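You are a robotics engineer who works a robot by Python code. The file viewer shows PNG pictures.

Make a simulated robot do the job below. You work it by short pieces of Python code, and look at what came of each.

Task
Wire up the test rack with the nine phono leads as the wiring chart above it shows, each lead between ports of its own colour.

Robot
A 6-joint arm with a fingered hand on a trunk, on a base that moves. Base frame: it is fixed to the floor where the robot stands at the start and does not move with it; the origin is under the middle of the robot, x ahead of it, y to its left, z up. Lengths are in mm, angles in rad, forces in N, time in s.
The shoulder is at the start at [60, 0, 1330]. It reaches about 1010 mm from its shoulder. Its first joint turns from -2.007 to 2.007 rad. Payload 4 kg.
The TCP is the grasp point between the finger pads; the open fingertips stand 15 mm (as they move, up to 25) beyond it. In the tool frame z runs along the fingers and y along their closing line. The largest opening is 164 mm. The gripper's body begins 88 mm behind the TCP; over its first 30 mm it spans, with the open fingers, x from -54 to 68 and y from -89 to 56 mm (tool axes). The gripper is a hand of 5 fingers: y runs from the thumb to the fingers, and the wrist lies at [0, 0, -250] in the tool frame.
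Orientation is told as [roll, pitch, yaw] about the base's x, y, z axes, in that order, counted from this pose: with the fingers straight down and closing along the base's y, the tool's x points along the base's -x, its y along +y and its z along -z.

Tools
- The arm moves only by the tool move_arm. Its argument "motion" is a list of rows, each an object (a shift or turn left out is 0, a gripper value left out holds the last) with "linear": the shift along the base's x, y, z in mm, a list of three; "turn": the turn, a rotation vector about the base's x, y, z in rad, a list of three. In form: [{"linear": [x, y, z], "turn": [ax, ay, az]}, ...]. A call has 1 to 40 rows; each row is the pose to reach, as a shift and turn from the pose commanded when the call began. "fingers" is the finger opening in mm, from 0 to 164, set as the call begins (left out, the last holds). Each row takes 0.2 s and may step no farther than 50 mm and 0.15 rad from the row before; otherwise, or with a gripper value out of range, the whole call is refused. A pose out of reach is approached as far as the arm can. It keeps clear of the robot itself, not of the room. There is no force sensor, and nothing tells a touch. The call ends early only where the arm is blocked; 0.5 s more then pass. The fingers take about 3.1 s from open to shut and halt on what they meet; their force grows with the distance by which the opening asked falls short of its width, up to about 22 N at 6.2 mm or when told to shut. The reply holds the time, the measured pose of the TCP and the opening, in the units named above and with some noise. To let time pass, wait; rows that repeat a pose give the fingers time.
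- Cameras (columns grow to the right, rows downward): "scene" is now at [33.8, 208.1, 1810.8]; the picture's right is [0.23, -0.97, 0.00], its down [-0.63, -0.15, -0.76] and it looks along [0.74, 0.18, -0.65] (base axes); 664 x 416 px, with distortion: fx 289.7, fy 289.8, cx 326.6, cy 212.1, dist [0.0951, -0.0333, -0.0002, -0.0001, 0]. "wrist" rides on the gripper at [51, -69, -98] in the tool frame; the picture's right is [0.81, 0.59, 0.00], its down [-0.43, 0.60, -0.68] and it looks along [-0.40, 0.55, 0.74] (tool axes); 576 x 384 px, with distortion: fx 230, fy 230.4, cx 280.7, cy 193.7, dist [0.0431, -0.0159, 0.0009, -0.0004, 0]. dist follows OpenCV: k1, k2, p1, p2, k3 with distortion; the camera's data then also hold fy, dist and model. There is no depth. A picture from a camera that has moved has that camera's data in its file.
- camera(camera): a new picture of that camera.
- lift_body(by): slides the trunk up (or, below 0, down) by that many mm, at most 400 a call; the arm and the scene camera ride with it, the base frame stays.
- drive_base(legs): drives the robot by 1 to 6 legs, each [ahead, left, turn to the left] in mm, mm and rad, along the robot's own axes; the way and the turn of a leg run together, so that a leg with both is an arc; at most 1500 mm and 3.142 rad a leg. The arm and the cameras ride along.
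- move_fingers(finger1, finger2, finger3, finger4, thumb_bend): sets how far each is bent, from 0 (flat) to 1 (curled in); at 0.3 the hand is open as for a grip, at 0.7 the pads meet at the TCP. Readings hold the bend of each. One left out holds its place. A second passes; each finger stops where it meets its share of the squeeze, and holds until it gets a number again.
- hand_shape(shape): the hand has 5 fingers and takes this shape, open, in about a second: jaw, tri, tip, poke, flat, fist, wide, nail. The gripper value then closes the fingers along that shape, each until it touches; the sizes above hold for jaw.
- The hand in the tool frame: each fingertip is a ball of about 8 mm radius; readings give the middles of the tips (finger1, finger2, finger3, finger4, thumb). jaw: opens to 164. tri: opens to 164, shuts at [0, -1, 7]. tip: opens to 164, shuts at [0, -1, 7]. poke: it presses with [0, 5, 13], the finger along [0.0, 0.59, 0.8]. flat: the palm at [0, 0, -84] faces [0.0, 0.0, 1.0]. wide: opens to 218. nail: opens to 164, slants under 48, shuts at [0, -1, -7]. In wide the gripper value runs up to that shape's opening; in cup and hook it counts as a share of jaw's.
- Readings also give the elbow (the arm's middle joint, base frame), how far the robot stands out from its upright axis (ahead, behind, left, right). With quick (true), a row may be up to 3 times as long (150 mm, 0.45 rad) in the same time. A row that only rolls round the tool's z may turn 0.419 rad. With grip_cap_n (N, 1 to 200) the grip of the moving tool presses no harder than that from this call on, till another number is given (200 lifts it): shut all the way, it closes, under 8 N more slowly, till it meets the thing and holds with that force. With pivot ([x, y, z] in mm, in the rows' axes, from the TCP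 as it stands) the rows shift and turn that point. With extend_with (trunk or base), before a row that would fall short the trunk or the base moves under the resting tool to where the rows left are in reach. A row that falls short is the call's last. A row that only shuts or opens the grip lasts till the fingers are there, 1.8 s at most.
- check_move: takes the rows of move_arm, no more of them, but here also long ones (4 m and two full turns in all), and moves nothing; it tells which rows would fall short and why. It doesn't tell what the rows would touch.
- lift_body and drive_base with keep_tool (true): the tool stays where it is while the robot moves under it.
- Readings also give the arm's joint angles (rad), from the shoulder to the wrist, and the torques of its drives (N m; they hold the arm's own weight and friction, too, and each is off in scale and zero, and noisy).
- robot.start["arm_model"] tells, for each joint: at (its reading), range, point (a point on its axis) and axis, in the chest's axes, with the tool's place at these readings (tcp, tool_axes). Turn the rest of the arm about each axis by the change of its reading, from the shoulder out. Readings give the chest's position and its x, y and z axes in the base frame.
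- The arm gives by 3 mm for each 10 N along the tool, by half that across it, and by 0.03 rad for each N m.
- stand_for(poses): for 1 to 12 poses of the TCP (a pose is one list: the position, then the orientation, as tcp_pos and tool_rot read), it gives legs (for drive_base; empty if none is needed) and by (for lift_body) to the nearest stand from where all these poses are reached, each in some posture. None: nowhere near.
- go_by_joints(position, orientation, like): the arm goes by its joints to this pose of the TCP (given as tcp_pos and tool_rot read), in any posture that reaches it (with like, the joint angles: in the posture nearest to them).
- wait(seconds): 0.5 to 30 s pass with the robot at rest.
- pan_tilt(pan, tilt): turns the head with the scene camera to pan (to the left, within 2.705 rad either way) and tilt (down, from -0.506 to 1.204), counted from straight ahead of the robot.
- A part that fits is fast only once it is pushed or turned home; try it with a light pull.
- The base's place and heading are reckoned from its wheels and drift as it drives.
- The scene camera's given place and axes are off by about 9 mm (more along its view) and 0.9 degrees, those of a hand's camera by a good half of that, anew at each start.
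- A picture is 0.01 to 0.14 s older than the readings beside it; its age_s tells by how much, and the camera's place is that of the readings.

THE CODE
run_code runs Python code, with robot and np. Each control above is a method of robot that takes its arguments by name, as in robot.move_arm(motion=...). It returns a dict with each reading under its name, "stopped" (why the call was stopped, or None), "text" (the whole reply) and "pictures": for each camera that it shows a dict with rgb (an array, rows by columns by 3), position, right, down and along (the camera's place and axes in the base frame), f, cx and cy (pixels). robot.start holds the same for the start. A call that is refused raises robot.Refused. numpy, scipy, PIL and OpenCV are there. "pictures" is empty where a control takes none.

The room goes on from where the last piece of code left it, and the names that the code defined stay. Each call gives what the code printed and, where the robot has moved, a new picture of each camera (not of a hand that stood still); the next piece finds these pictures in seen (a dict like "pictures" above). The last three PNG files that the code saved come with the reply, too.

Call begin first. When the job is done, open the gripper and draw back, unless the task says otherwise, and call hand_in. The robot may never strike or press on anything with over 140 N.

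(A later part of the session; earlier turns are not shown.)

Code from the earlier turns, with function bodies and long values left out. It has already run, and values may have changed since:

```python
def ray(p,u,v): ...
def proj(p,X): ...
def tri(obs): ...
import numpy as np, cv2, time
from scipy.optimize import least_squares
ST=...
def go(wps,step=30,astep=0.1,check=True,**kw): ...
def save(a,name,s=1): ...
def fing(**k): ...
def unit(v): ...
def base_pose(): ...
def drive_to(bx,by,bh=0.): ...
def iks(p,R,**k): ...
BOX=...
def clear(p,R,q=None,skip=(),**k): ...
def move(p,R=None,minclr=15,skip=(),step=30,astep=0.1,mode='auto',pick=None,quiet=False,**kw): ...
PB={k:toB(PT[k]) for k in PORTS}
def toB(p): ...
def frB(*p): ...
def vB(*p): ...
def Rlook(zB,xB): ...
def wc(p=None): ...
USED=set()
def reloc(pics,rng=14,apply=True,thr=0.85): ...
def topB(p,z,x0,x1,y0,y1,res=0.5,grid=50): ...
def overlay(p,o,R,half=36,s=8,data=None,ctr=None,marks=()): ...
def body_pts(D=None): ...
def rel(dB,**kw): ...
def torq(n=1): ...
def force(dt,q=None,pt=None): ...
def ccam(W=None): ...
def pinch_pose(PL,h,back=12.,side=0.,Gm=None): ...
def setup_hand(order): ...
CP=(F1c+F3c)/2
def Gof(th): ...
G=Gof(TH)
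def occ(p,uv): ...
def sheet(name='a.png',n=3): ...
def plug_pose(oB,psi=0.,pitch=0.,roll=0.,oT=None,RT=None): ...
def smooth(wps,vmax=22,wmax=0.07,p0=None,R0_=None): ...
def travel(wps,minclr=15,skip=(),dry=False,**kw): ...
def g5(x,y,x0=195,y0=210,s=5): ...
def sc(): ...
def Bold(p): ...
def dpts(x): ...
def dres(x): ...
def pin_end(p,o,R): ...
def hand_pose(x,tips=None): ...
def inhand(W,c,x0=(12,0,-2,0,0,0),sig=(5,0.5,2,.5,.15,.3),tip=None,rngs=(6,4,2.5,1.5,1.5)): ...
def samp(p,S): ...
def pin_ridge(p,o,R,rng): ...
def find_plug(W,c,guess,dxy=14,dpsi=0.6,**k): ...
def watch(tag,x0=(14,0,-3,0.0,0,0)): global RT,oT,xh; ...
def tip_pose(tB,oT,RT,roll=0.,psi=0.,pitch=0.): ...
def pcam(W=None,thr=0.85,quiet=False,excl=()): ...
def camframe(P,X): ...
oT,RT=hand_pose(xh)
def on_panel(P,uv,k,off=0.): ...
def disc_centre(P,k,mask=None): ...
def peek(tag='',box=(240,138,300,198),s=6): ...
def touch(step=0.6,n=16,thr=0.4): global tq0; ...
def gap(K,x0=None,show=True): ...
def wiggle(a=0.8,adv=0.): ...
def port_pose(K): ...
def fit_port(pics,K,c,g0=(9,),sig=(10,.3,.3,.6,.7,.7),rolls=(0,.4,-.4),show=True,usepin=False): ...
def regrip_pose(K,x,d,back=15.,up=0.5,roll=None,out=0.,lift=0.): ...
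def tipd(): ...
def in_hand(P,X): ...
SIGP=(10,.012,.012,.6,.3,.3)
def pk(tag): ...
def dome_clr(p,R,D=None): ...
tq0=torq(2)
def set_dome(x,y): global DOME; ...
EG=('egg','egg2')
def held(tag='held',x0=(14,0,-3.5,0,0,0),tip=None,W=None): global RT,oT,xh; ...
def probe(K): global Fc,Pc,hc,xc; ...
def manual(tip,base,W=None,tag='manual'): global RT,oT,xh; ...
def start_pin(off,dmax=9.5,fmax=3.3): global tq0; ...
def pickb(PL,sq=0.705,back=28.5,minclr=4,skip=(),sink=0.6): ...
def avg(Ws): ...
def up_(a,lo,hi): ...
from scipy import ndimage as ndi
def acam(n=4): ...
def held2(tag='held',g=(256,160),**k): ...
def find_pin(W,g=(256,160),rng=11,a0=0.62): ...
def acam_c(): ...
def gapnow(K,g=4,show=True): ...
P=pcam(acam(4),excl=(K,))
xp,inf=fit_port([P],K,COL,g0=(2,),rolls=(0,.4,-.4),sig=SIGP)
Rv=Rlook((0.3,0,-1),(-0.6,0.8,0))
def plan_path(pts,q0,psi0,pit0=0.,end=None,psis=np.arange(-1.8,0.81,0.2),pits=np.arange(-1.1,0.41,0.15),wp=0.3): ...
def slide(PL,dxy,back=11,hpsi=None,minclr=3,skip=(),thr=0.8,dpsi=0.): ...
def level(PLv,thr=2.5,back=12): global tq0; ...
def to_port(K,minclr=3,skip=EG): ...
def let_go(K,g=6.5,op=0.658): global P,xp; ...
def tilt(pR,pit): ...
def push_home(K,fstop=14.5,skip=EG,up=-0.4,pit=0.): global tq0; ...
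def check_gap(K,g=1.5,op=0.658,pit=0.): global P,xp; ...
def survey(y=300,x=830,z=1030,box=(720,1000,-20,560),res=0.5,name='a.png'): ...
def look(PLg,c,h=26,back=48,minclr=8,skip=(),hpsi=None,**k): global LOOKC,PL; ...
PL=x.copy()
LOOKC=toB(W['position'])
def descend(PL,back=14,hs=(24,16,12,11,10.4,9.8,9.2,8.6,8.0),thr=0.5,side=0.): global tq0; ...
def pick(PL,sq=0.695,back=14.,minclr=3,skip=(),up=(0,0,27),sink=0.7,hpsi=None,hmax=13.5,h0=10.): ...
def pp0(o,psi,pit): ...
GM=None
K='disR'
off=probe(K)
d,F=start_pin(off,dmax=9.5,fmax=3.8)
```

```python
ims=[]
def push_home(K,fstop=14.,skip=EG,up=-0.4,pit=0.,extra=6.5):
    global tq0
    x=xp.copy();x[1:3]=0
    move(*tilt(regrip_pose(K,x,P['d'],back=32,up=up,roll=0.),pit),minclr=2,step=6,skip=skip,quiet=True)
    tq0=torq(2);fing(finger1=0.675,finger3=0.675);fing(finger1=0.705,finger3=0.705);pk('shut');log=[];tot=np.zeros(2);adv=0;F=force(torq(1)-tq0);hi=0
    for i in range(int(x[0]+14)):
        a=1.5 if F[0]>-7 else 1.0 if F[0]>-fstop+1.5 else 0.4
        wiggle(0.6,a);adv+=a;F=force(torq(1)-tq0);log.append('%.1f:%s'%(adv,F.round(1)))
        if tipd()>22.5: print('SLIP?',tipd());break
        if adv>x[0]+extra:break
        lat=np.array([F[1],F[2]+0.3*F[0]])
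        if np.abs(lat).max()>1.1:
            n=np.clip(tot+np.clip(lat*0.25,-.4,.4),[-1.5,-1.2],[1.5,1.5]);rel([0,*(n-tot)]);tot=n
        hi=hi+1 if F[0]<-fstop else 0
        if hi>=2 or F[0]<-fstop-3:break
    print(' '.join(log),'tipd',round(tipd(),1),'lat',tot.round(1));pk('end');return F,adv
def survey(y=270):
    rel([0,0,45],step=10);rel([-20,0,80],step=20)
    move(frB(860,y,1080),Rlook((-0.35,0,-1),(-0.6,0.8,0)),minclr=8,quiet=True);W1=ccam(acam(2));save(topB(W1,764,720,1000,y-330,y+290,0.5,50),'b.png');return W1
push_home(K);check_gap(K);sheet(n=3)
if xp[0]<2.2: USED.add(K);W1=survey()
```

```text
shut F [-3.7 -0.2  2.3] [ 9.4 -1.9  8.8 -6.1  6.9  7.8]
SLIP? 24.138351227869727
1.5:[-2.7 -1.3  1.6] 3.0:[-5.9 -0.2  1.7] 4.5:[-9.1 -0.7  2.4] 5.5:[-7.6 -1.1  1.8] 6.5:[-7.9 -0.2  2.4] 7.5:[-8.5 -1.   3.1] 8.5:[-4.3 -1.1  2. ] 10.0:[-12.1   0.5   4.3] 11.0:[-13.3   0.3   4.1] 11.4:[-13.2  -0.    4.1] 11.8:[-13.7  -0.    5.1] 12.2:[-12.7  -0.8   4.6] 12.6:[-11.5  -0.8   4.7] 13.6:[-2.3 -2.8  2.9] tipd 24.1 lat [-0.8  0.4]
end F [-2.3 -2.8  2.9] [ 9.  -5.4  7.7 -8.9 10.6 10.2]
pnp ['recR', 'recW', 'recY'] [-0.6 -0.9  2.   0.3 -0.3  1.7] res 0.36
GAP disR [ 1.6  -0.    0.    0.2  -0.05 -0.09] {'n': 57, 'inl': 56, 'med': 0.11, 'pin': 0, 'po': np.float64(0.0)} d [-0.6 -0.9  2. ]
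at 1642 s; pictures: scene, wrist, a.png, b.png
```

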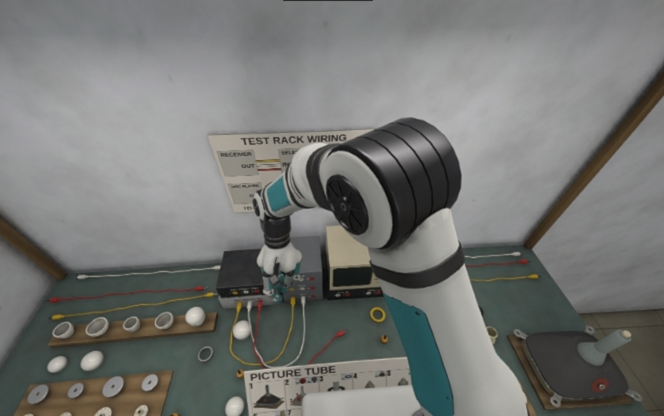

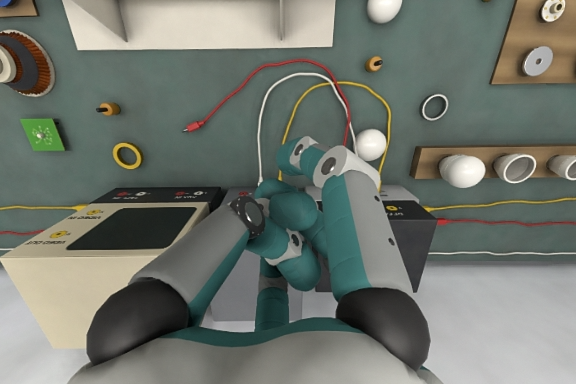

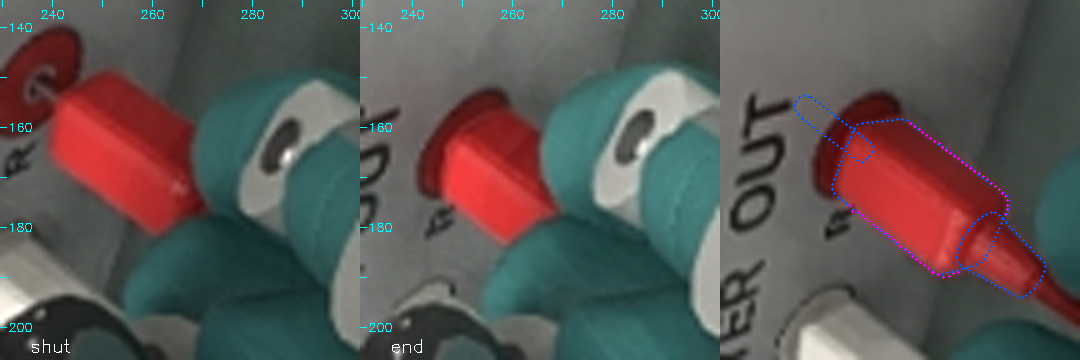

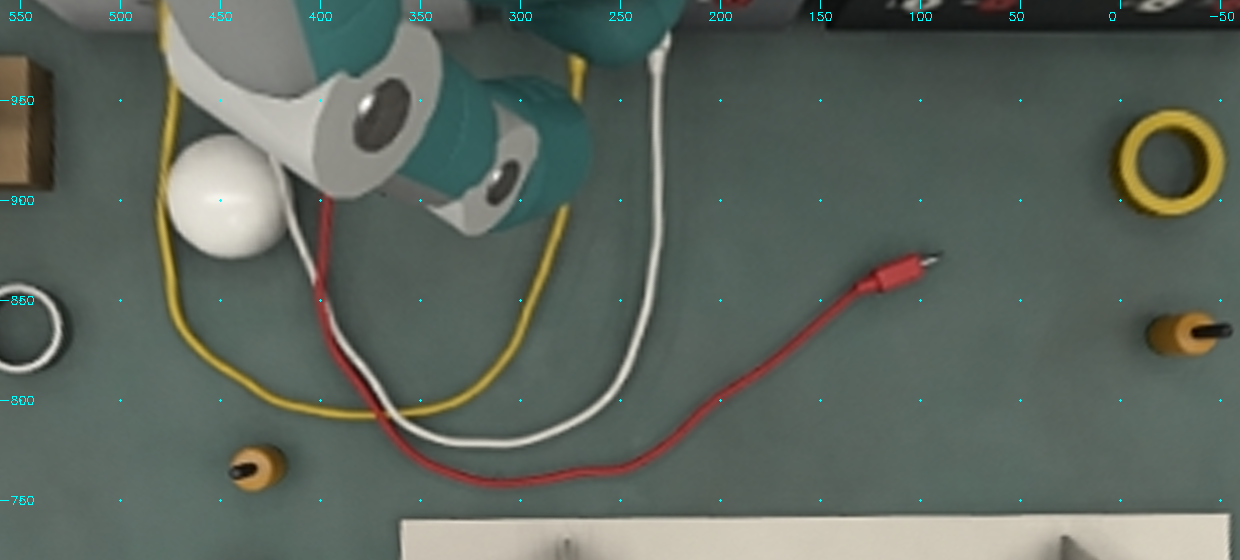

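```python
ims=[];set_dome(900,444)
drive_to(415,-70,0)
move(frB(900,150,1060),Rv,minclr=10,quiet=True);print(reloc([wc(acam(3))]),np.round(base_pose(),3))
for k in ('in1R','in1Y','disR','disY'):
    print(k,[q.round(2) for q in iks(*regrip_pose(k,np.array([7,0,0,0,0,0.]),np.zeros(3),back=41,up=0,roll=0.))])
fing(finger1=0.648,finger3=0.648)
PLg=[868,100,-1.15]
move(*pinch_pose(PLg,110,48),minclr=10)
look(PLg,'R');pick(PL);held2();sheet(n=5)
print('pitch/yaw',G.T@RT[:,0])
```

```text
base [410.187 -64.892   0.009] None
reloc [['outR', 'outW', 'outY', 'in2R', 'in2W', 'in2Y', 'recR', 'recW', 'recY', 'auxW', 'tapW', 'vidY', 'vidOut']] shift [ 0.1  1.6 -0.4  7.1] rms 0.21
[ 0.065  1.641 -0.414  7.149] [407.94  -62.806   0.002]
in1R [array([-0.69,  1.17,  1.89, -2.38,  0.6 ,  0.54]), array([-0.69,  1.17,  1.89,  0.76, -0.6 , -2.6 ])]
in1Y [array([-0.81,  1.2 ,  1.74, -2.1 ,  0.54,  0.35]), array([-0.81,  1.2 ,  1.74,  1.04, -0.54, -2.79])]
disR [array([-0.96,  1.31,  1.42, -1.58,  0.53, -0.09])]
disY [array([-1.02,  1.41,  1.14, -1.26,  0.59, -0.39]), array([-1.02,  1.41,  1.14,  1.88, -0.59,  2.75])]
move [848.2 144.2 877.9] {'err': 0.0, 'step': 0.09, 'clr': (29.3, 'sign', 4), 'q': array([-0.832,  1.016,  1.843, -0.89 ,  0.811,  0.27 ])}
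plug [870.19 101.2   -1.08] {'n': 66, 'inl': 46, 'med': 0.3, 'pin': 0, 'po': np.float64(0.0), 's': 0.68}
touch at 8.6 [-0.5  0.1  0.7]
down F [-0.5  0.1  0.7] [ 19.6  -6.7   6.  -12.   16.2   7.9]
shift [ 1.4 -0.5]
touch at 7.3999999999999995 [0.2 0.9 2.3]
shut F [-0.   0.4  2.3] [11.6 -4.   8.8 -6.7  9.4  7.5]
up F [-0.3  0.3  0.6] [13.  -3.4  8.7 -6.6 10.9  7.7]
tipd 24.3
pin [251.8 159.9] {'s': 0.115, 'amp': 0.133, 'rms': 0.81, 'ang': 0.54}
held [13.63 -0.08 -4.01  0.11  0.04 -0.11] [15.03 -0.14 -4.15  0.05  0.1  -0.09] {'n': 16, 'inl': 14, 'med': 0.14, 'pin': 0, 'po': np.float64(0.0)} tip px [253.2 160.7]
pitch/yaw [0.994 0.101 0.039]
at 1677 s; pictures: scene, wrist, a.png
```

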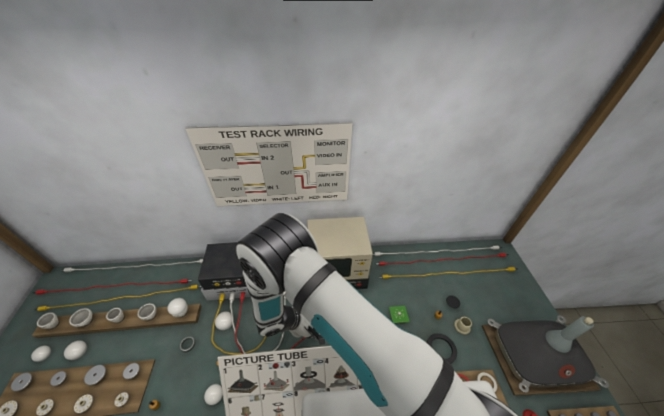

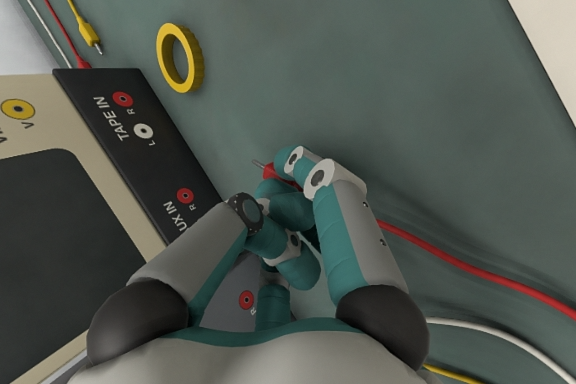

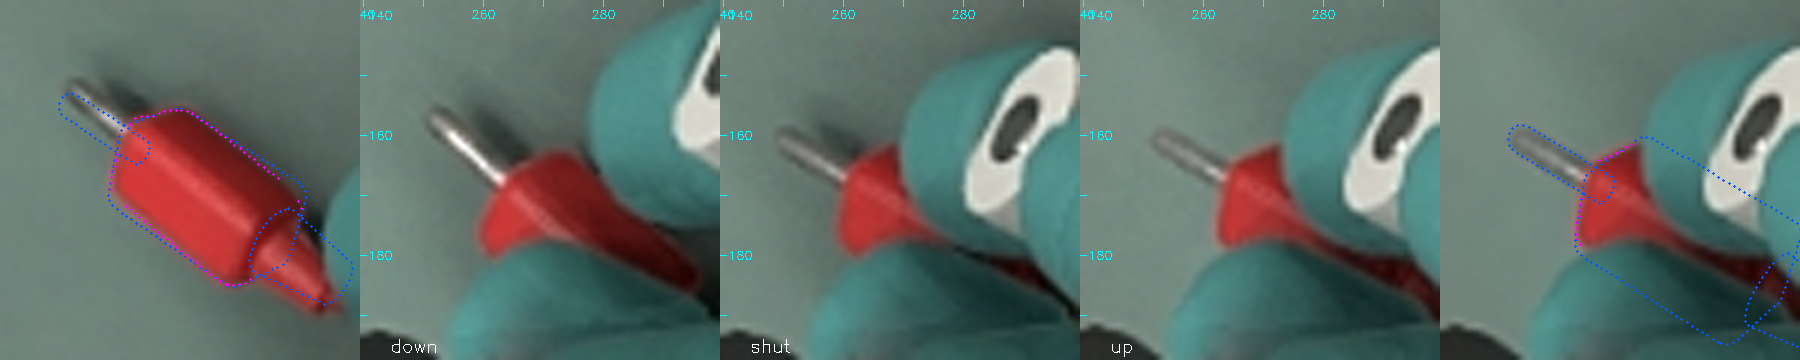

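```python
ims=[];K='in1R'
travel([tip_pose([905,100,845],oT,RT,psi=-0.95),tip_pose([955,160,860],oT,RT,psi=-0.45),tip_pose([973,195,845],oT,RT,psi=-0.05),tip_pose([975,198,812],oT,RT)],minclr=4,skip=EG,vmax=12)
peek('there');to_port(K);off=probe(K)
def ok_off(off): return abs(off[1])<3 and 3.5<off[2]<10
if ok_off(off):
    d,F=start_pin(off,dmax=9.5,fmax=3.8)
    if d>6 and tipd()>20.5: let_go(K)
sheet(n=4)
```

```text
26 rows {'err': 0.0, 'step': 0.11, 'clr': (29.6, 'sign', 3), 'q': array([-0.696,  1.104,  1.895, -2.176,  0.533,  0.43 ])}
there F [-1.3 -0.8  1. ] [13.  -3.4  8.7 -6.6 10.9  7.7]
pnp ['outW', 'in2R', 'in2W', 'in1R'] [-4.1 -0.6  2.9 -1.6  0.1 -0.8] res 0.62
contact after 3.0 [-1.83  0.01  0.6 ]
disc [ 0.  -0.1 -0.1] 0.88 tip px [254.3 161.4] offset [-1.6  0.9  4. ] model [-2.4 -1.1  6.5]
2.5 F [ 0.1 -0.3 -0.2] [14.7 -2.7  9.6 -5.5 10.7  7.1]
5.5 F [-2.4  0.1  0.6] [14.6 -1.9  9.8 -3.8 10.2  8.5]
7.5 F [-2.9  0.5  1.3] [14.6 -1.9  9.8 -4.1 11.4  7.8]
9.0 F [-2.1  0.1  0.3] [14.6 -1.9  9.8 -3.7 10.3  7.2]
0.1:[ 0.2 -0.1 -0.3] 1.3:[ 0.1 -0.3 -0.2] 2.5:[ 0.1 -0.3 -0.2] 3.5:[-0.5 -0.3  0.4] 4.5:[-0.7 -0.1 -0.3] 5.5:[-2.4  0.1  0.6] 6.0:[-1.9 -0.6  0.2] 7.0:[-2.6 -0.2  0.9] 7.5:[-2.9  0.5  1.3] 8.0:[-2.9  0.6  1.4] 8.5:[-2.8  0.2  1.1] 9.0:[-2.1  0.1  0.3] 9.5:[-3.2  0.4  1.8]
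9.5 F [-3.   0.4  1.2] [14.6 -1.9  9.8 -4.6 10.7  7.4]
open F [ 1.3 -3.1 -0.3] [ 17.8  -5.9   6.3 -10.9  15.3   7. ]
pnp ['outY', 'in2R', 'in2W', 'in2Y'] [-1.9 -0.3  0.6  0.5  0.1  1.8] res 0.6
gap fit [ 6.79  0.   -0.    0.09  0.24  0.21] {'n': 70, 'inl': 70, 'med': 0.14, 'pin': 0, 'po': np.float64(0.0)} d [-1.9 -0.3  0.6]
at 1727 s; pictures: scene, wrist, a.png
```

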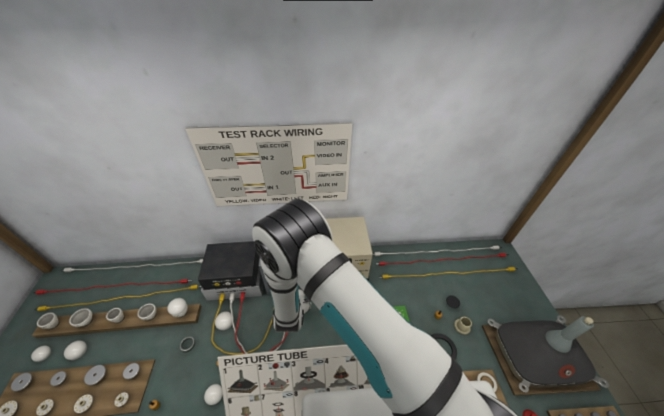

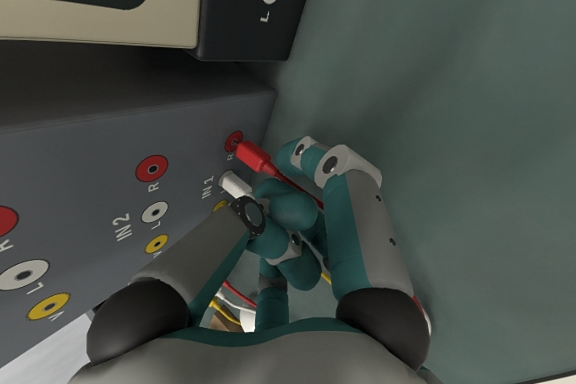

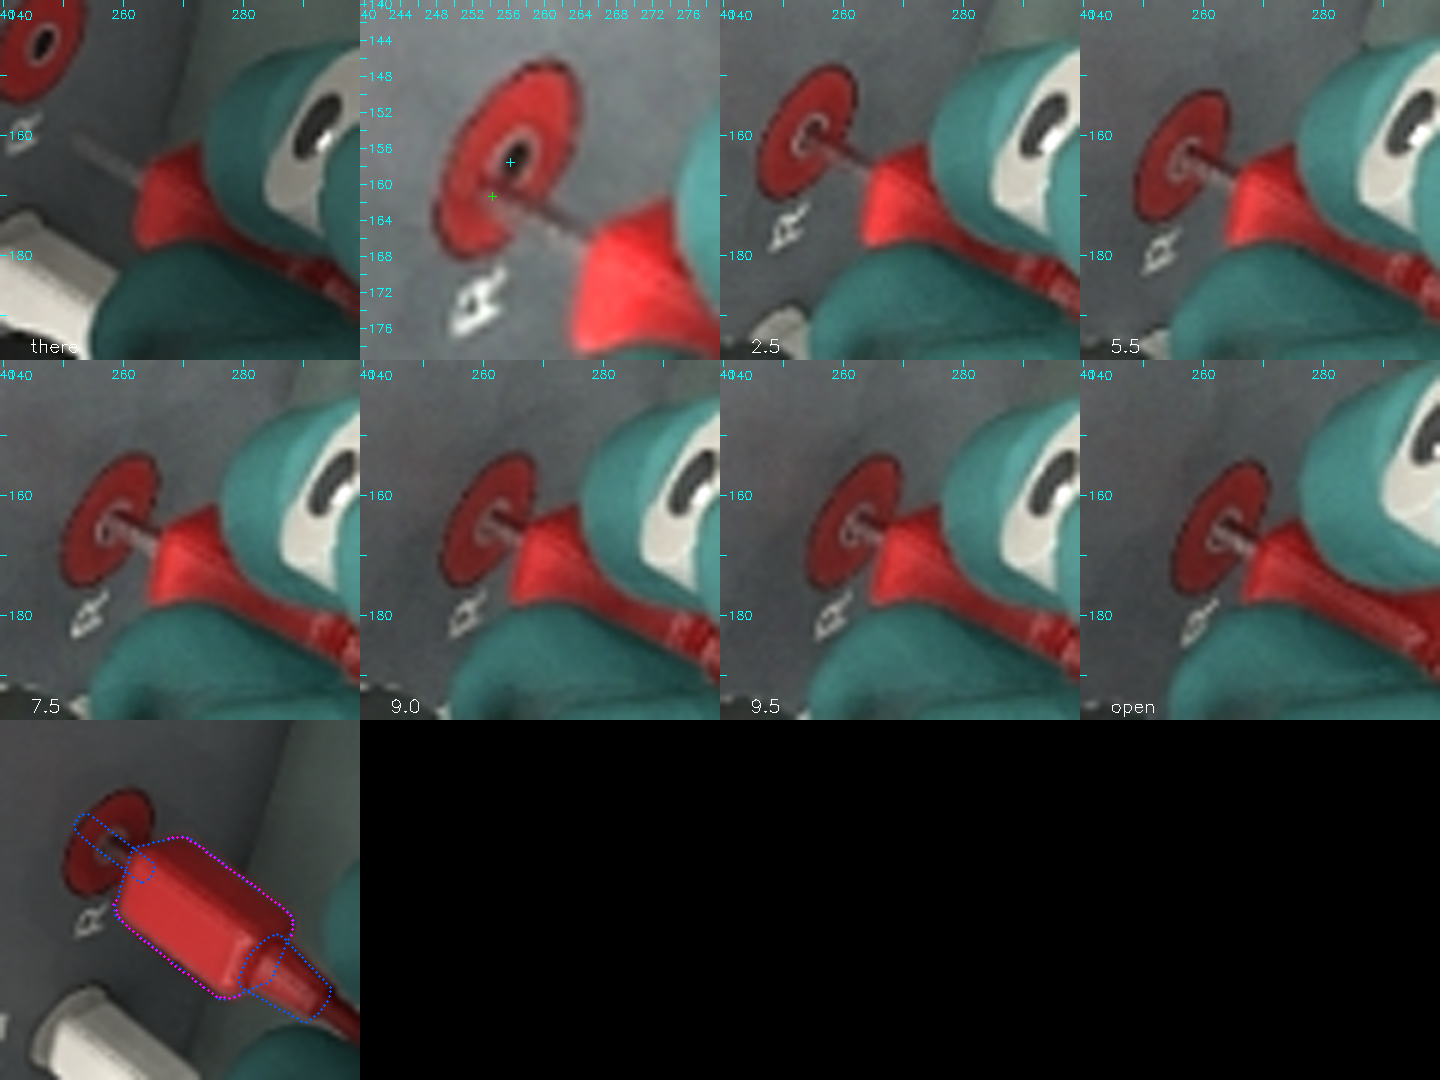

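```python
ims=[];fing(finger1=0.665,finger3=0.665);push_home(K);check_gap(K,op=0.662);sheet(n=3)
```

```text
shut F [-4.   0.1  2. ] [ 8.6 -2.8  8.  -5.6  7.4  7.7]
1.5:[-4.3 -0.   1.4] 3.0:[-6.3  0.4  2.2] 4.5:[-6.7  1.7  1.9] 6.0:[-7.8  1.9  2.6] 7.0:[-8.6  0.2  1.2] 8.0:[-7.5  0.3  1.4] 9.0:[-6.4 -0.4  0.8] 10.5:[-7.7  0.   1.3] 11.5:[-7.9  0.9  2.9] 12.5:[-11.7   3.4   5.9] 13.5:[-12.3  -0.3   1.2] tipd 17.5 lat [1.3 0.1]
end F [-12.3  -0.3   1.2] [ 7.3 -3.2  7.3 -7.   6.8  7.5]
pnp ['outW', 'outY', 'in2R', 'in2W', 'in2Y'] [-2.7 -1.6  1.5 -3.3  0.8  0.8] res 0.88
GAP in1R [ 0.8  -0.01 -0.01 -0.04  0.16  0.12] {'n': 54, 'inl': 54, 'med': 0.1, 'pin': 0, 'po': np.float64(0.0)} d [-2.7 -1.6  1.5]
at 1767 s; pictures: scene, wrist, a.png
```

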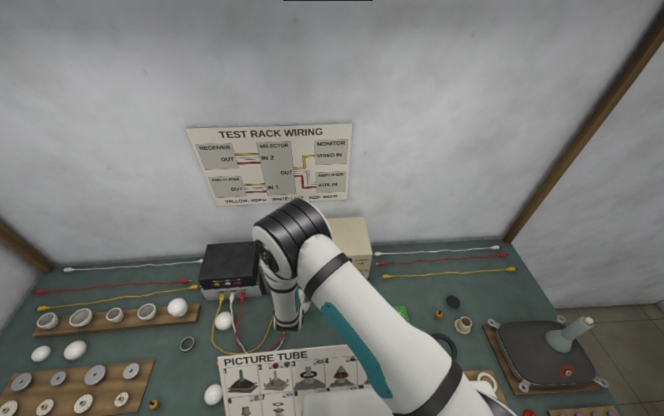

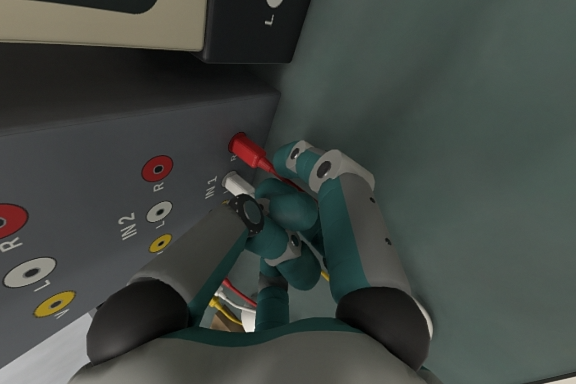

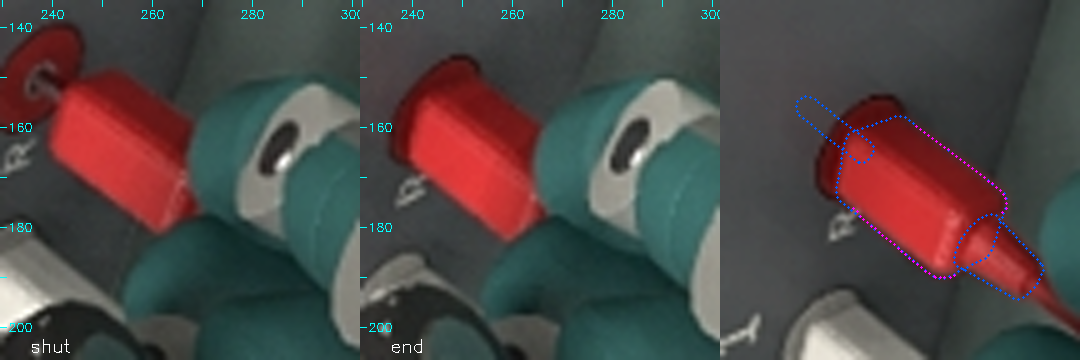

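```python
USED.add('in1R')
def disc_fix(P,K,xg):
    """shift the camera so that the visible rim of port K's disc fits"""
    c=K[-1];im=P.get('f32',P['rgb'].astype(np.float32))
    F=im[...,0] if c!='W' else im.mean(2);F=np.log(ndi.gaussian_filter(F,0.5)+8)
    o,Rp=port_pose(K)(xg);body=proj(P,o+body_pts()@Rp.T);hull=cv2.convexHull(body.astype(np.float32))
    rs=np.arange(6.5,12.5,0.05);A=[];Rr=[]
    for a in np.arange(0,2*np.pi,0.08):
        e=vB(0,np.cos(a),np.sin(a));uv=proj(P,frB(PB[K])+rs[:,None]*e)
        dist=np.array([cv2.pointPolygonTest(hull,(float(u),float(v)),True) for u,v in uv[::20]])
        if dist[2]>-1.3:continue
        v=ndi.map_coordinates(F,[uv[:,1],uv[:,0]],order=3,prefilter=True) if False else ndi.map_coordinates(F,[uv[:,1],uv[:,0]],order=1)
        g=np.gradient(ndi.gaussian_filter1d(v,5));m=(rs>7.6)&(rs<11.3);i=np.argmin(np.where(m,g,9))
        if g[i]<-0.004:A.append(a);Rr.append(rs[i])
    A=np.array(A);Rr=np.array(Rr)
    f=lambda x:np.r_[(Rr-(x[0]*np.cos(A)+x[1]*np.sin(A)+x[2]))/.2,(x[2]-RDISC)/SDISC]
    r=least_squares(f,[0,0,9.4],loss='soft_l1');Q=dict(P);Q['position']=P['position']-vB(0,r.x[0],r.x[1])
    return Q,r.x,len(A),float(np.median(np.abs(r.fun[:-1]))*.2)
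RDISC,SDISC=9.4,5.
def gap2(K,P=None,g=1.,show=True):
    if P is None:P=pcam(acam(6),excl=tuple(USED)+(K,),quiet=True);P['tips']=ST.tips
    x,inf=fit_port([P],K,K[-1],g0=(g,),rolls=(0,.5,-.5),sig=SIGP,show=False)
    Q,dx,n,md=disc_fix(P,K,x)
    x2,inf=fit_port([Q],K,K[-1],g0=(x[0],),rolls=(x[3],),sig=SIGP,show=False)
    print('GAP',K,'raw %.2f'%x[0],'fixed',x2.round(2),'inl',inf['inl'],'disc',dx.round(2),n,round(md,2))
    if show:
        o,Rp=port_pose(K)(x2);a=overlay(Q,o,Rp,half=30,s=6);cv2.putText(a,'%s %.1f'%(K,x2[0]),(5,20),0,.6,(255,255,255),1);ims.append(a)
    return x2,P
def view_pose(K,up=22,back=48,pit=0.): return tilt(regrip_pose(K,np.array([1.,0,0,0,0,0.]),np.zeros(3),back=back,up=up,roll=0.),pit)
ims=[];GP={}
for k in ('in1R','in1W','in1Y','disR','disW','disY'):
    move(*view_pose(k,pit=0.1),minclr=3,step=15,quiet=True);GP[k]=gap2(k)
sheet(n=3)
```

```text
GAP in1R raw 0.81 fixed [ 0.74 -0.01 -0.01 -0.06  0.08  0.08] inl 54 disc [-0.25 -0.47  8.14] 43 0.08
GAP in1W raw 1.41 fixed [ 1.41 -0.   -0.    0.1   0.03  0.02] inl 55 disc [-0.05 -0.04  8.2 ] 47 0.09
GAP in1Y raw 0.51 fixed [ 0.73 -0.   -0.   -0.55  0.17  0.12] inl 51 disc [-0.19  0.62  8.  ] 47 0.11
no ports seen
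GAP disR raw -1.37 fixed [-1.47  0.    0.    0.21 -0.31 -0.23] inl 48 disc [-1.28 -1.38  9.36] 16 0.25
GAP disW raw -1.17 fixed [-0.89  0.02  0.01  0.19 -1.08 -0.77] inl 46 disc [1.32 1.81 9.7 ] 14 0.19
GAP disY raw -0.99 fixed [-1.06 -0.01 -0.01  0.5   0.29  0.2 ] inl 45 disc [-0.64  1.32  7.59] 19 0.14
at 1774 s; pictures: scene, wrist, a.png
```

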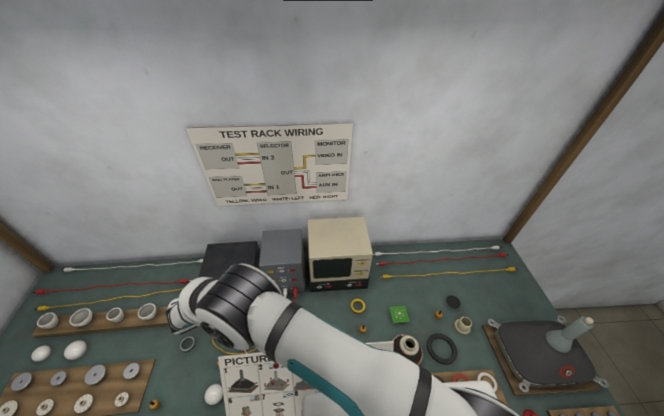

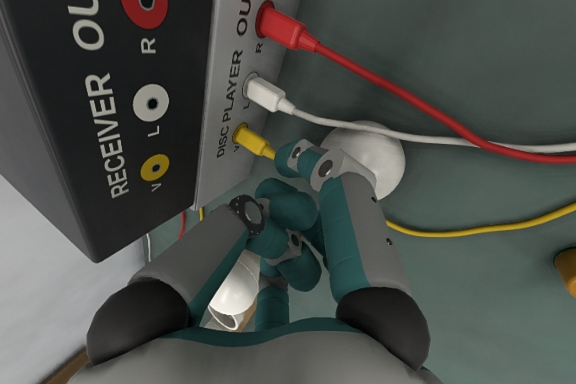

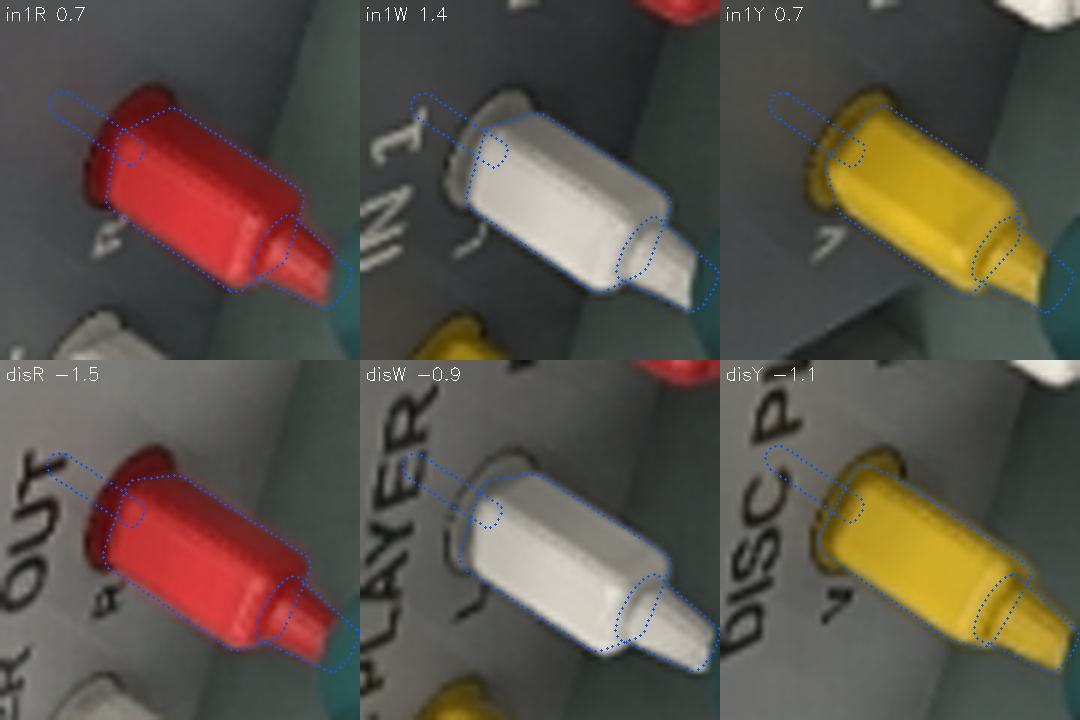

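```python
ims=[];COL='Y'
BOX['cup1']=((910,565,700),(960,615,850));BOX['cup2']=((903,615,700),(975,1080,832))
def go_left():
    move(frB(880,base_pose()[1]+40,1120),Rv,minclr=10,quiet=True)
    drive_to(455,560,0)
    move(frB(900,400,1080),Rv,minclr=10,quiet=True)
    print(reloc([wc(acam(3))]),np.round(base_pose(),3))
    move(frB(1070,680,1020),Rlook((0.0,0,-1),(-0.6,0.8,0)),minclr=10,quiet=True)
    W1=ccam(acam(2));save(topB(W1,765,980,1200,480,1150,0.6,50),'b.png')
rel([-10,0,60],step=15);rel([-20,0,100],step=25)
fing(finger1=0.652,finger3=0.652)
go_left()
PLg=[1046,564,-1.52]
move(*pinch_pose([1046,564,-1.4],110,48),minclr=10)
look(PLg,'Y',h=30,hpsi=-1.4);sheet(n=1)
```

```text
base [459.724 554.277  -0.   ] None
reloc [['outR', 'outW', 'outY', 'in2W', 'in2Y', 'recR', 'recW', 'recY', 'auxW', 'tapW']] shift [ 3.2 -7.8 -1.4 -0.3] rms 0.20
[ 3.235 -7.809 -1.441 -0.299] [456.42  562.019  -0.   ]
move [1037.8  611.7  877.9] {'err': 0.0, 'step': 0.11, 'clr': (48.7, 'cup1', 11), 'q': array([-0.38 ,  1.095,  1.623, -0.939,  0.842,  0.061])}
Traceback (most recent call last):
  File "code178", line 15, in <module>
    look(PLg,'Y',h=30,hpsi=-1.4);sheet(n=1)
    ~~~~^^^^^^^^^^^^^^^^^^^^^^^^
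  File "code157", line 4, in look
    move(*pinch_pose([PLg[0],PLg[1],PLg[2] if hpsi is None else hpsi],h,back),skip=('table',)+skip,minclr=minclr,quiet=True,step=20)
    ~~~~^^^^^^^^^^^^^^^^^^^^^^^^^^^^^^^^^^^^^^^^^^^^^^^^^^^^^^^^^^^^^^^^^^^^^^^^^^^^^^^^^^^^^^^^^^^^^^^^^^^^^^^^^^^^^^^^^^^^^^^^^^^^
RuntimeError: refused {'err': 0.0, 'step': 0.05, 'clr': (7.0, 'cup2', 9), 'q': array([-0.381,  1.3  ,  1.473, -0.979,  0.81 ,  0.121])}
at 1794 s; pictures: scene, wrist, b.png
```

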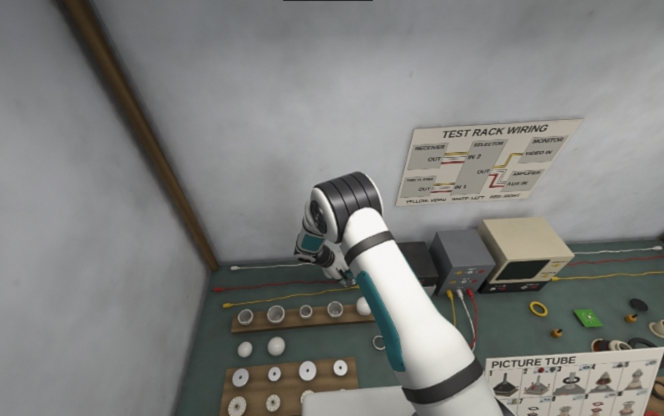

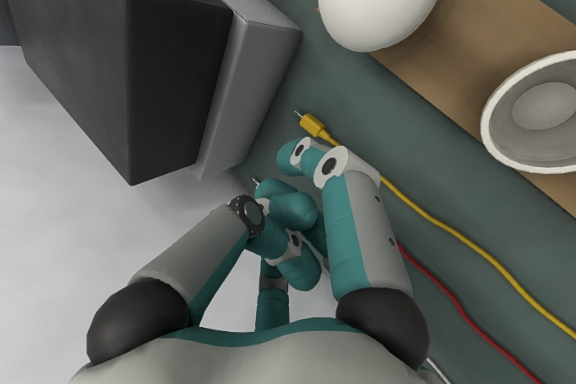

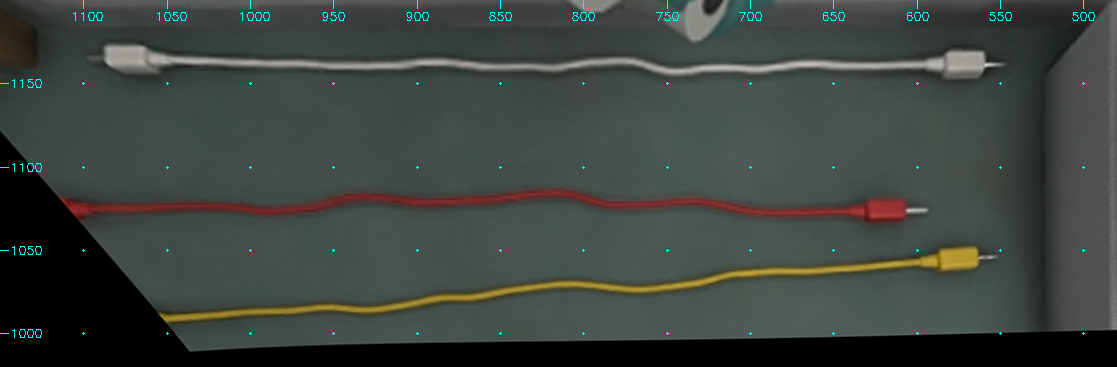

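```python
W=ccam();pts=[(319,8),(324,25),(336,39),(360,51),(385,49),(415,30),(435,4)]
D=np.array([unit(np.array(ray(W,u,v)).ravel()[-3:]) for u,v in pts]);n=np.linalg.lstsq(D,np.ones(len(D)),rcond=None)[0];ca=1/np.linalg.norm(n);print(np.degrees(np.arccos(ca)))
for r in (28,30,32):print(r,toB(W['position']+unit(n)*r/np.sqrt(1-ca*ca)).round(0))
ims=[];look(PLg,'Y',h=30,hpsi=-1.52,minclr=5);sheet(n=1)
for hp_ in (-1.52,-1.42):print(clear(*pinch_pose([PL[0],PL[1],hp_],10,13),skip=('table',)))
```

```text
10.496858583525267
28 [937. 583. 834.]
30 [937. 579. 824.]
32 [937. 575. 813.]
plug [1044.9   564.11   -1.5 ] {'n': 76, 'inl': 68, 'med': 0.18, 'pin': 0, 'po': np.float64(0.0), 's': 0.53}
(5.4, 'cup1', 4)
(5.3, 'cup1', 4)
at 1795 s; pictures: scene, wrist, a.png
```

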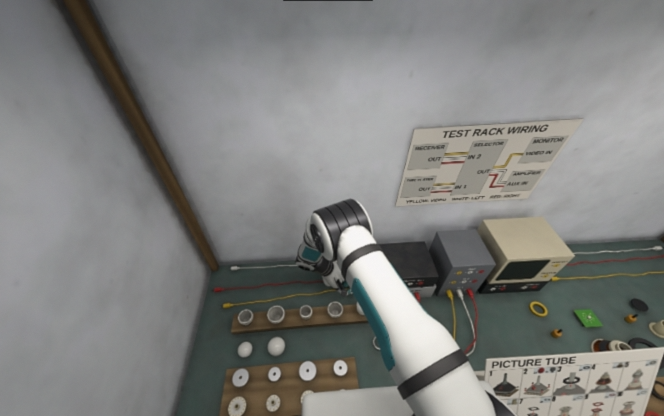

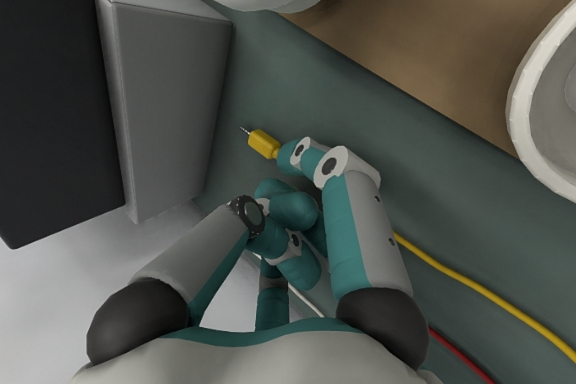

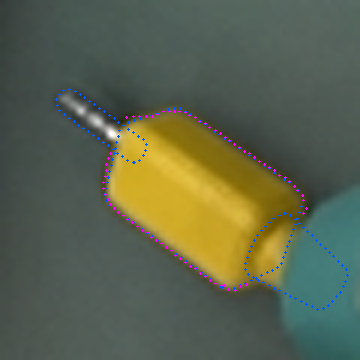

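```python
ims=[];fing(finger1=0.652,finger3=0.657)
pick(PL,hpsi=-1.45,back=13,hmax=13.5);sheet(n=3)
LIFT_Y=[plug_pose([1055,620,900],-1.45,-0.05),plug_pose([1065,740,1100],-1.2,-0.1),plug_pose([1070,770,1270],-1.0,-0.15),plug_pose([1060,700,1385],-0.9,-0.2),plug_pose([900,590,1385],-1.0,-0.25)]
travel(LIFT_Y,dry=True,skip=('table',))
```

```text
touch at 10.4 [0.4 0.4 1.9]
down F [0.4 0.4 1.9] [ 17.5  -4.8   6.2 -11.1  13.6   6.9]
shut F [ 2.2 -0.7  5.3] [12.3 -3.9  8.2 -7.9  8.5  8.8]
up F [-0.2  0.2  0. ] [ 9.6 -6.9  7.1 -6.9  8.3  7.3]
tipd 22.4
44 rows {'err': 0.1, 'step': 0.07, 'clr': (16.1, 'cup2', 9), 'q': array([-0.347, -0.287,  2.011, -0.413,  1.34 , -1.085])}
at 1813 s; pictures: scene, wrist, a.png
```

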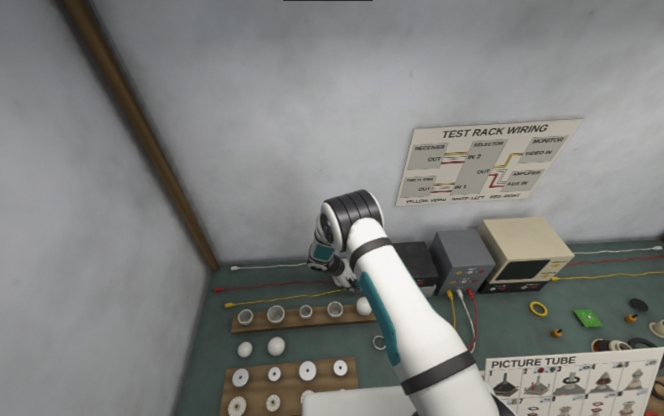

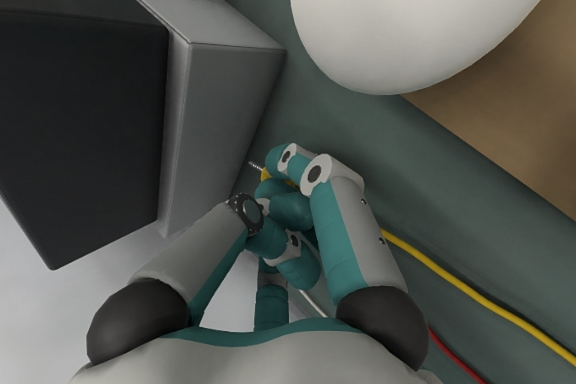

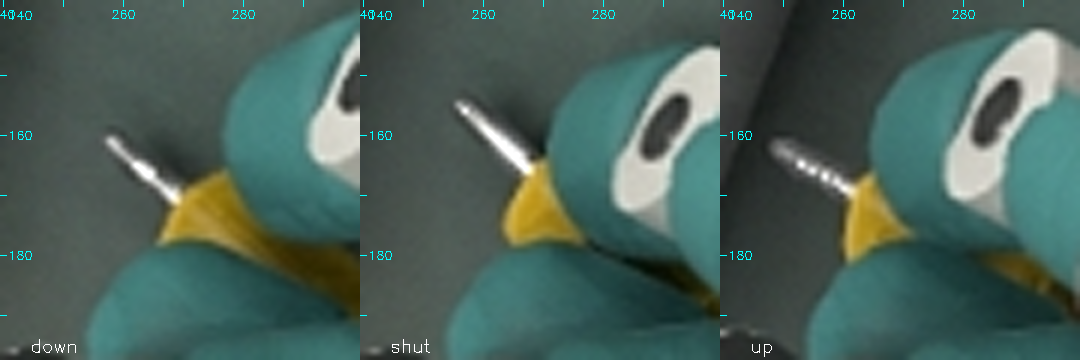

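```python
ims=[]
def descend(PL,back=14,hs=(24,16,12,11,10.4,9.8,9.2,8.6,8.0),thr=0.5,side=0.):
    global tq0,FT
    for hh in hs:
        go([pinch_pose(PL,hh,back,side,Gm=GM)],step=8);t=torq(1)
        if hh==hs[0]:tq0=(t+torq(1))/2
        F=force(t-tq0)
        if (F[2]>thr or np.abs(F).max()>1.5) and hh!=hs[0]:
            F=force((t+torq(1))/2-tq0)
            if F[2]>thr or np.abs(F).max()>1.5:break
    FT=F;print('touch at',round(hh,1),F.round(1));return hh
def pick(PL,sq=0.695,back=14.,minclr=3,skip=(),up=(0,0,27),hpsi=None,hmax=13.5,h0=10.):
    global PLH,HT
    def hp(PL):
        PLh=np.array(PL,float)
        if hpsi is not None:
            c=PLh[:2]-back*np.array([np.cos(PL[2]),np.sin(PL[2])]);PLh=np.r_[c+back*np.array([np.cos(hpsi),np.sin(hpsi)]),hpsi]
        return PLh
    PLh=hp(PL)
    move(*pinch_pose(PLh,26,back,Gm=GM),skip=('table',)+skip,minclr=minclr,quiet=True)
    hh=descend(PLh,back,hs=(24,17,14,13,12.2,11.6,11,10.4,9.8,9.2,8.6,8.0,7.4,6.8,6.2,5.6,5.0,4.4,3.8),thr=0.7);peek('down')
    if hh>hmax: raise RuntimeError('touched early')
    hh=hh+min(0.8,(FT[2]-0.8)/3.5)
    dz=hh-h0;sh=(np.array(PL[:2])-LOOKC[:2])*(-dz/(LOOKC[2]-766))
    if np.linalg.norm(sh)>0.9:
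        go([pinch_pose(PLh,hh+2,back,Gm=GM)]);PLh=hp(np.array(PL)+[*sh,0]);go([pinch_pose(PLh,hh+2,back,Gm=GM)]);print('shift',sh.round(1))
    go([pinch_pose(PLh,hh+0.3,back,Gm=GM)]);fing(finger1=0.668,finger3=0.668);go([pinch_pose(PLh,hh-0.4,back,Gm=GM)]);torq();print('before shut',force(ST.tq-tq0).round(1))
    fing(finger1=sq,finger3=sq);peek('shut');PLH,HT=PLh,hh
    rel([up[0]*.1,up[1]*.1,3]);rel(up,step=6);torq();peek('up');print('tipd',round(tipd(),1))
def put_down(op=0.652):
    global tq0
    tq0=torq(2);c=toB(ST.cmdp+ST.cmdR@CP);h_=c[2]-760
    rel([0,0,15-h_],step=6)
    for i in range(12):
        rel([0,0,-0.8]);F=force(torq(1)-tq0)
        if F[2]>0.7:break
    print('put down at',round(15-0.8*(i+1),1),F.round(1))
    fing(finger1=0.675,finger3=0.675);fing(finger1=op,finger3=op);rel([0,0,16],step=6)
put_down()
look(PL,'Y',h=30,hpsi=-1.52,minclr=5)
pick(PL,back=13);sheet(n=4)
```

```text
put down at 9.4 [-0.8 -1.9  4.6]
plug [1048.    561.83   -1.35] {'n': 73, 'inl': 69, 'med': 0.22, 'pin': 0, 'po': np.float64(0.0), 's': 0.59}
touch at 11 [-0.4  0.9  2.8]
down F [0.  0.4 2.3] [18.9 -6.7  6.3 -9.6 13.8  6.4]
shift [-1.2  1.1]
before shut [ 0.2 -0.3 -0.2]
shut F [0.7 0.8 3.2] [12.1 -3.8  9.3 -7.   9.7  9.3]
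up F [-0.2  0.3  0.1] [13.9 -3.2  8.9 -4.5 11.9  9.2]
tipd 23.8
at 1845 s; pictures: scene, wrist, a.png
```

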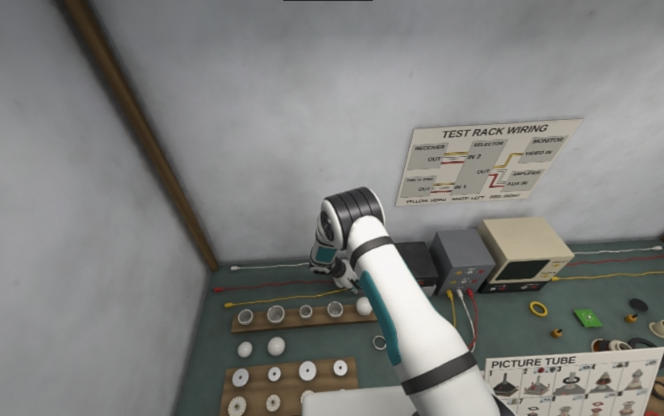

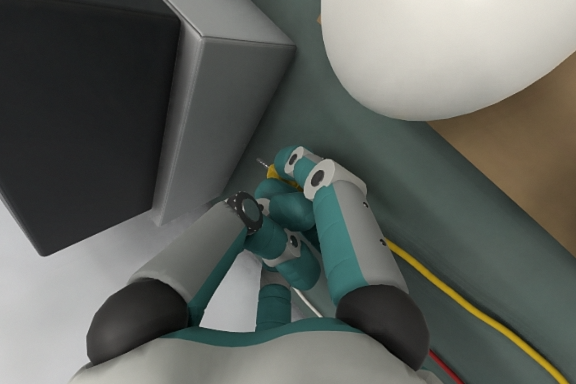

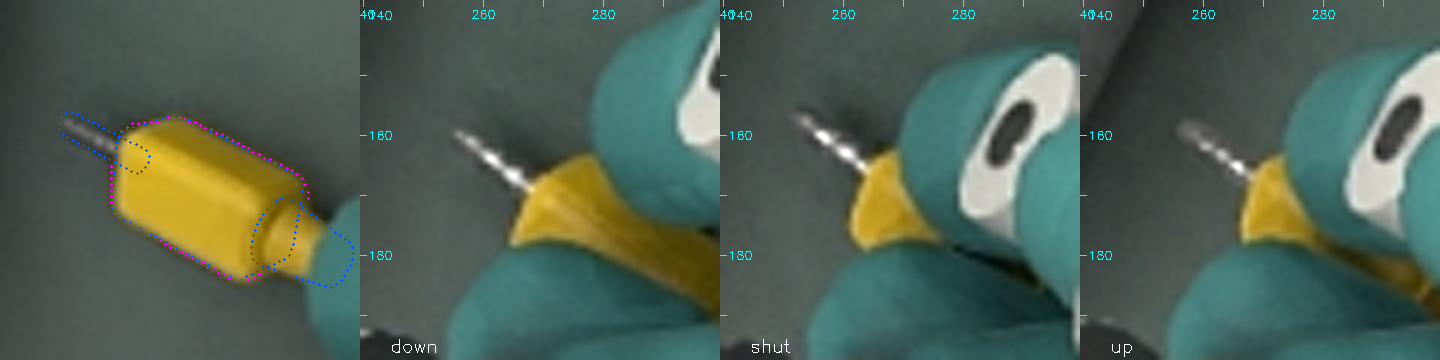

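```python
ims=[]
def lift_carry(L,base=(425,-60)):
    travel(L[:2],skip=('table',),minclr=5);peek('1100');print(tipd());assert tipd()>21
    travel(L[2:4]);peek('1385');print(tipd());assert tipd()>21
    travel(L[4:],vmax=14);assert tipd()>21
    drive_to(*base,0);torq(2);peek('driven');print(tipd(),toB(ST.cmdp),ST.q)
lift_carry(LIFT_Y);sheet(n=3)
```

```text
21 rows {'err': 0.1, 'step': 0.05, 'clr': (16.1, 'cup2', 9), 'q': array([-0.56 ,  0.664,  1.604, -0.634,  1.085, -0.388])}
1100 F [-1.3 -1.  -1.7] [12.9 -3.   9.6 -3.1 13.4  9.3]
22.913969538253294
20 rows {'err': 0.0, 'step': 0.05, 'clr': (91.2, 'lamp', 'arm'), 'q': array([-0.457,  0.216,  1.486, -0.462,  1.358, -1.074])}
1385 F [-3.2 -0.2 -0.9] [12.9 -3.   9.6 -3.1 13.4  9.3]
22.913969538253294
19 rows {'err': 0.0, 'step': 0.04, 'clr': (86.8, 'lamp', 'arm'), 'q': array([-0.348, -0.286,  2.007, -0.413,  1.344, -1.085])}
base [424.345 -31.637  -0.   ] None
driven F [-4.7  1.1  3.2] [12.9 -3.   9.6 -3.1 13.4  9.3]
22.913969538253294 [ 861.514    4.479 1398.037] [-0.349 -0.288  2.011 -0.414  1.339 -1.084]
at 1866 s; pictures: scene, wrist, a.png
```

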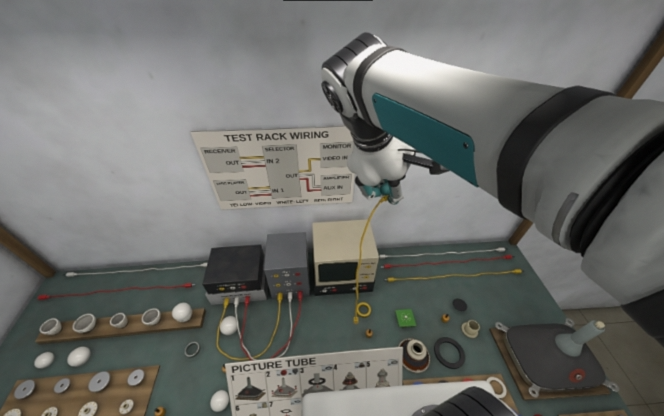

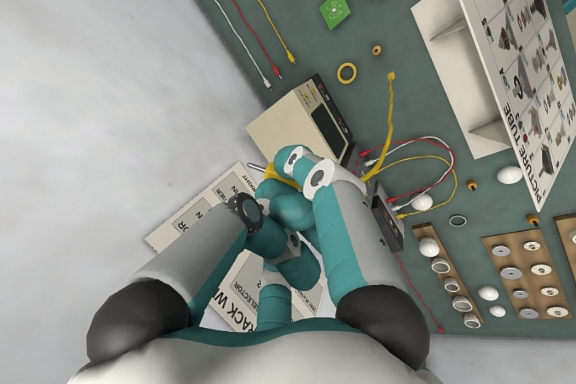

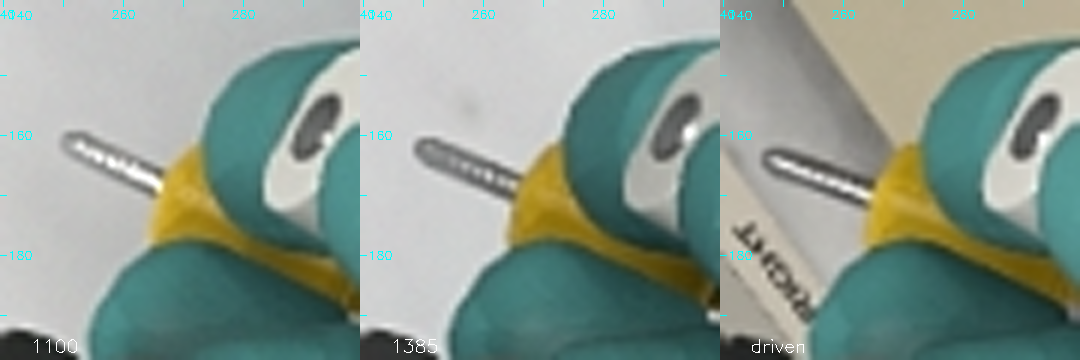

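```python
ims=[]
Wc=ccam();S=sc();X,e=tri([(Wc,391,76),(S,356,319)]);fp=toB(X);print(fp,e)
def lay(fp,target=(865,55),end=[945,320,900]):
    cur=toB(ST.cmdp+ST.cmdR@(CP+12*G[:,0]-3*G[:,2]));o=fp-cur;print('offset',o.round())
    x,y=target[0]-o[0],target[1]-o[1]-15;zt=760+25-o[2]
    x=min(x,915)
    L=[plug_pose([x,y,1350],-1.0,-0.25),plug_pose([x,y,zt+14],-1.0,-0.25),plug_pose([x+5,y+60,zt-26],-0.9,-0.2),plug_pose([920,y+205,zt-155],-0.5,-0.1),plug_pose(end,-0.3,0)]
    travel(L,vmax=16);peek('laid');print(tipd())
lay(fp)
print(reloc([wc(acam(3))]))
S=sc();save(topB(S,763,720,1000,-100,560,0.6,50),'b.png');sheet(n=1)
```

```text
[816.235  38.117 930.521] [1.9, 1.9]
offset [ -50.   41. -454.]
46 rows {'err': 0.0, 'step': 0.04, 'clr': (43.4, 'left', 14), 'q': array([-0.92 ,  0.975,  1.779, -1.393,  0.628, -0.022])}
laid F [-1.8 -0.2  1.5] [12.9 -3.   9.6 -3.1 13.4  9.3]
22.913969538253294
reloc [['outY', 'in2W', 'in2Y']] shift [-5.1 11.9 -0.2 -3.6] rms 0.26
[-5.101 11.924 -0.21  -3.559]
at 1878 s; pictures: scene, wrist, b.png, a.png
```

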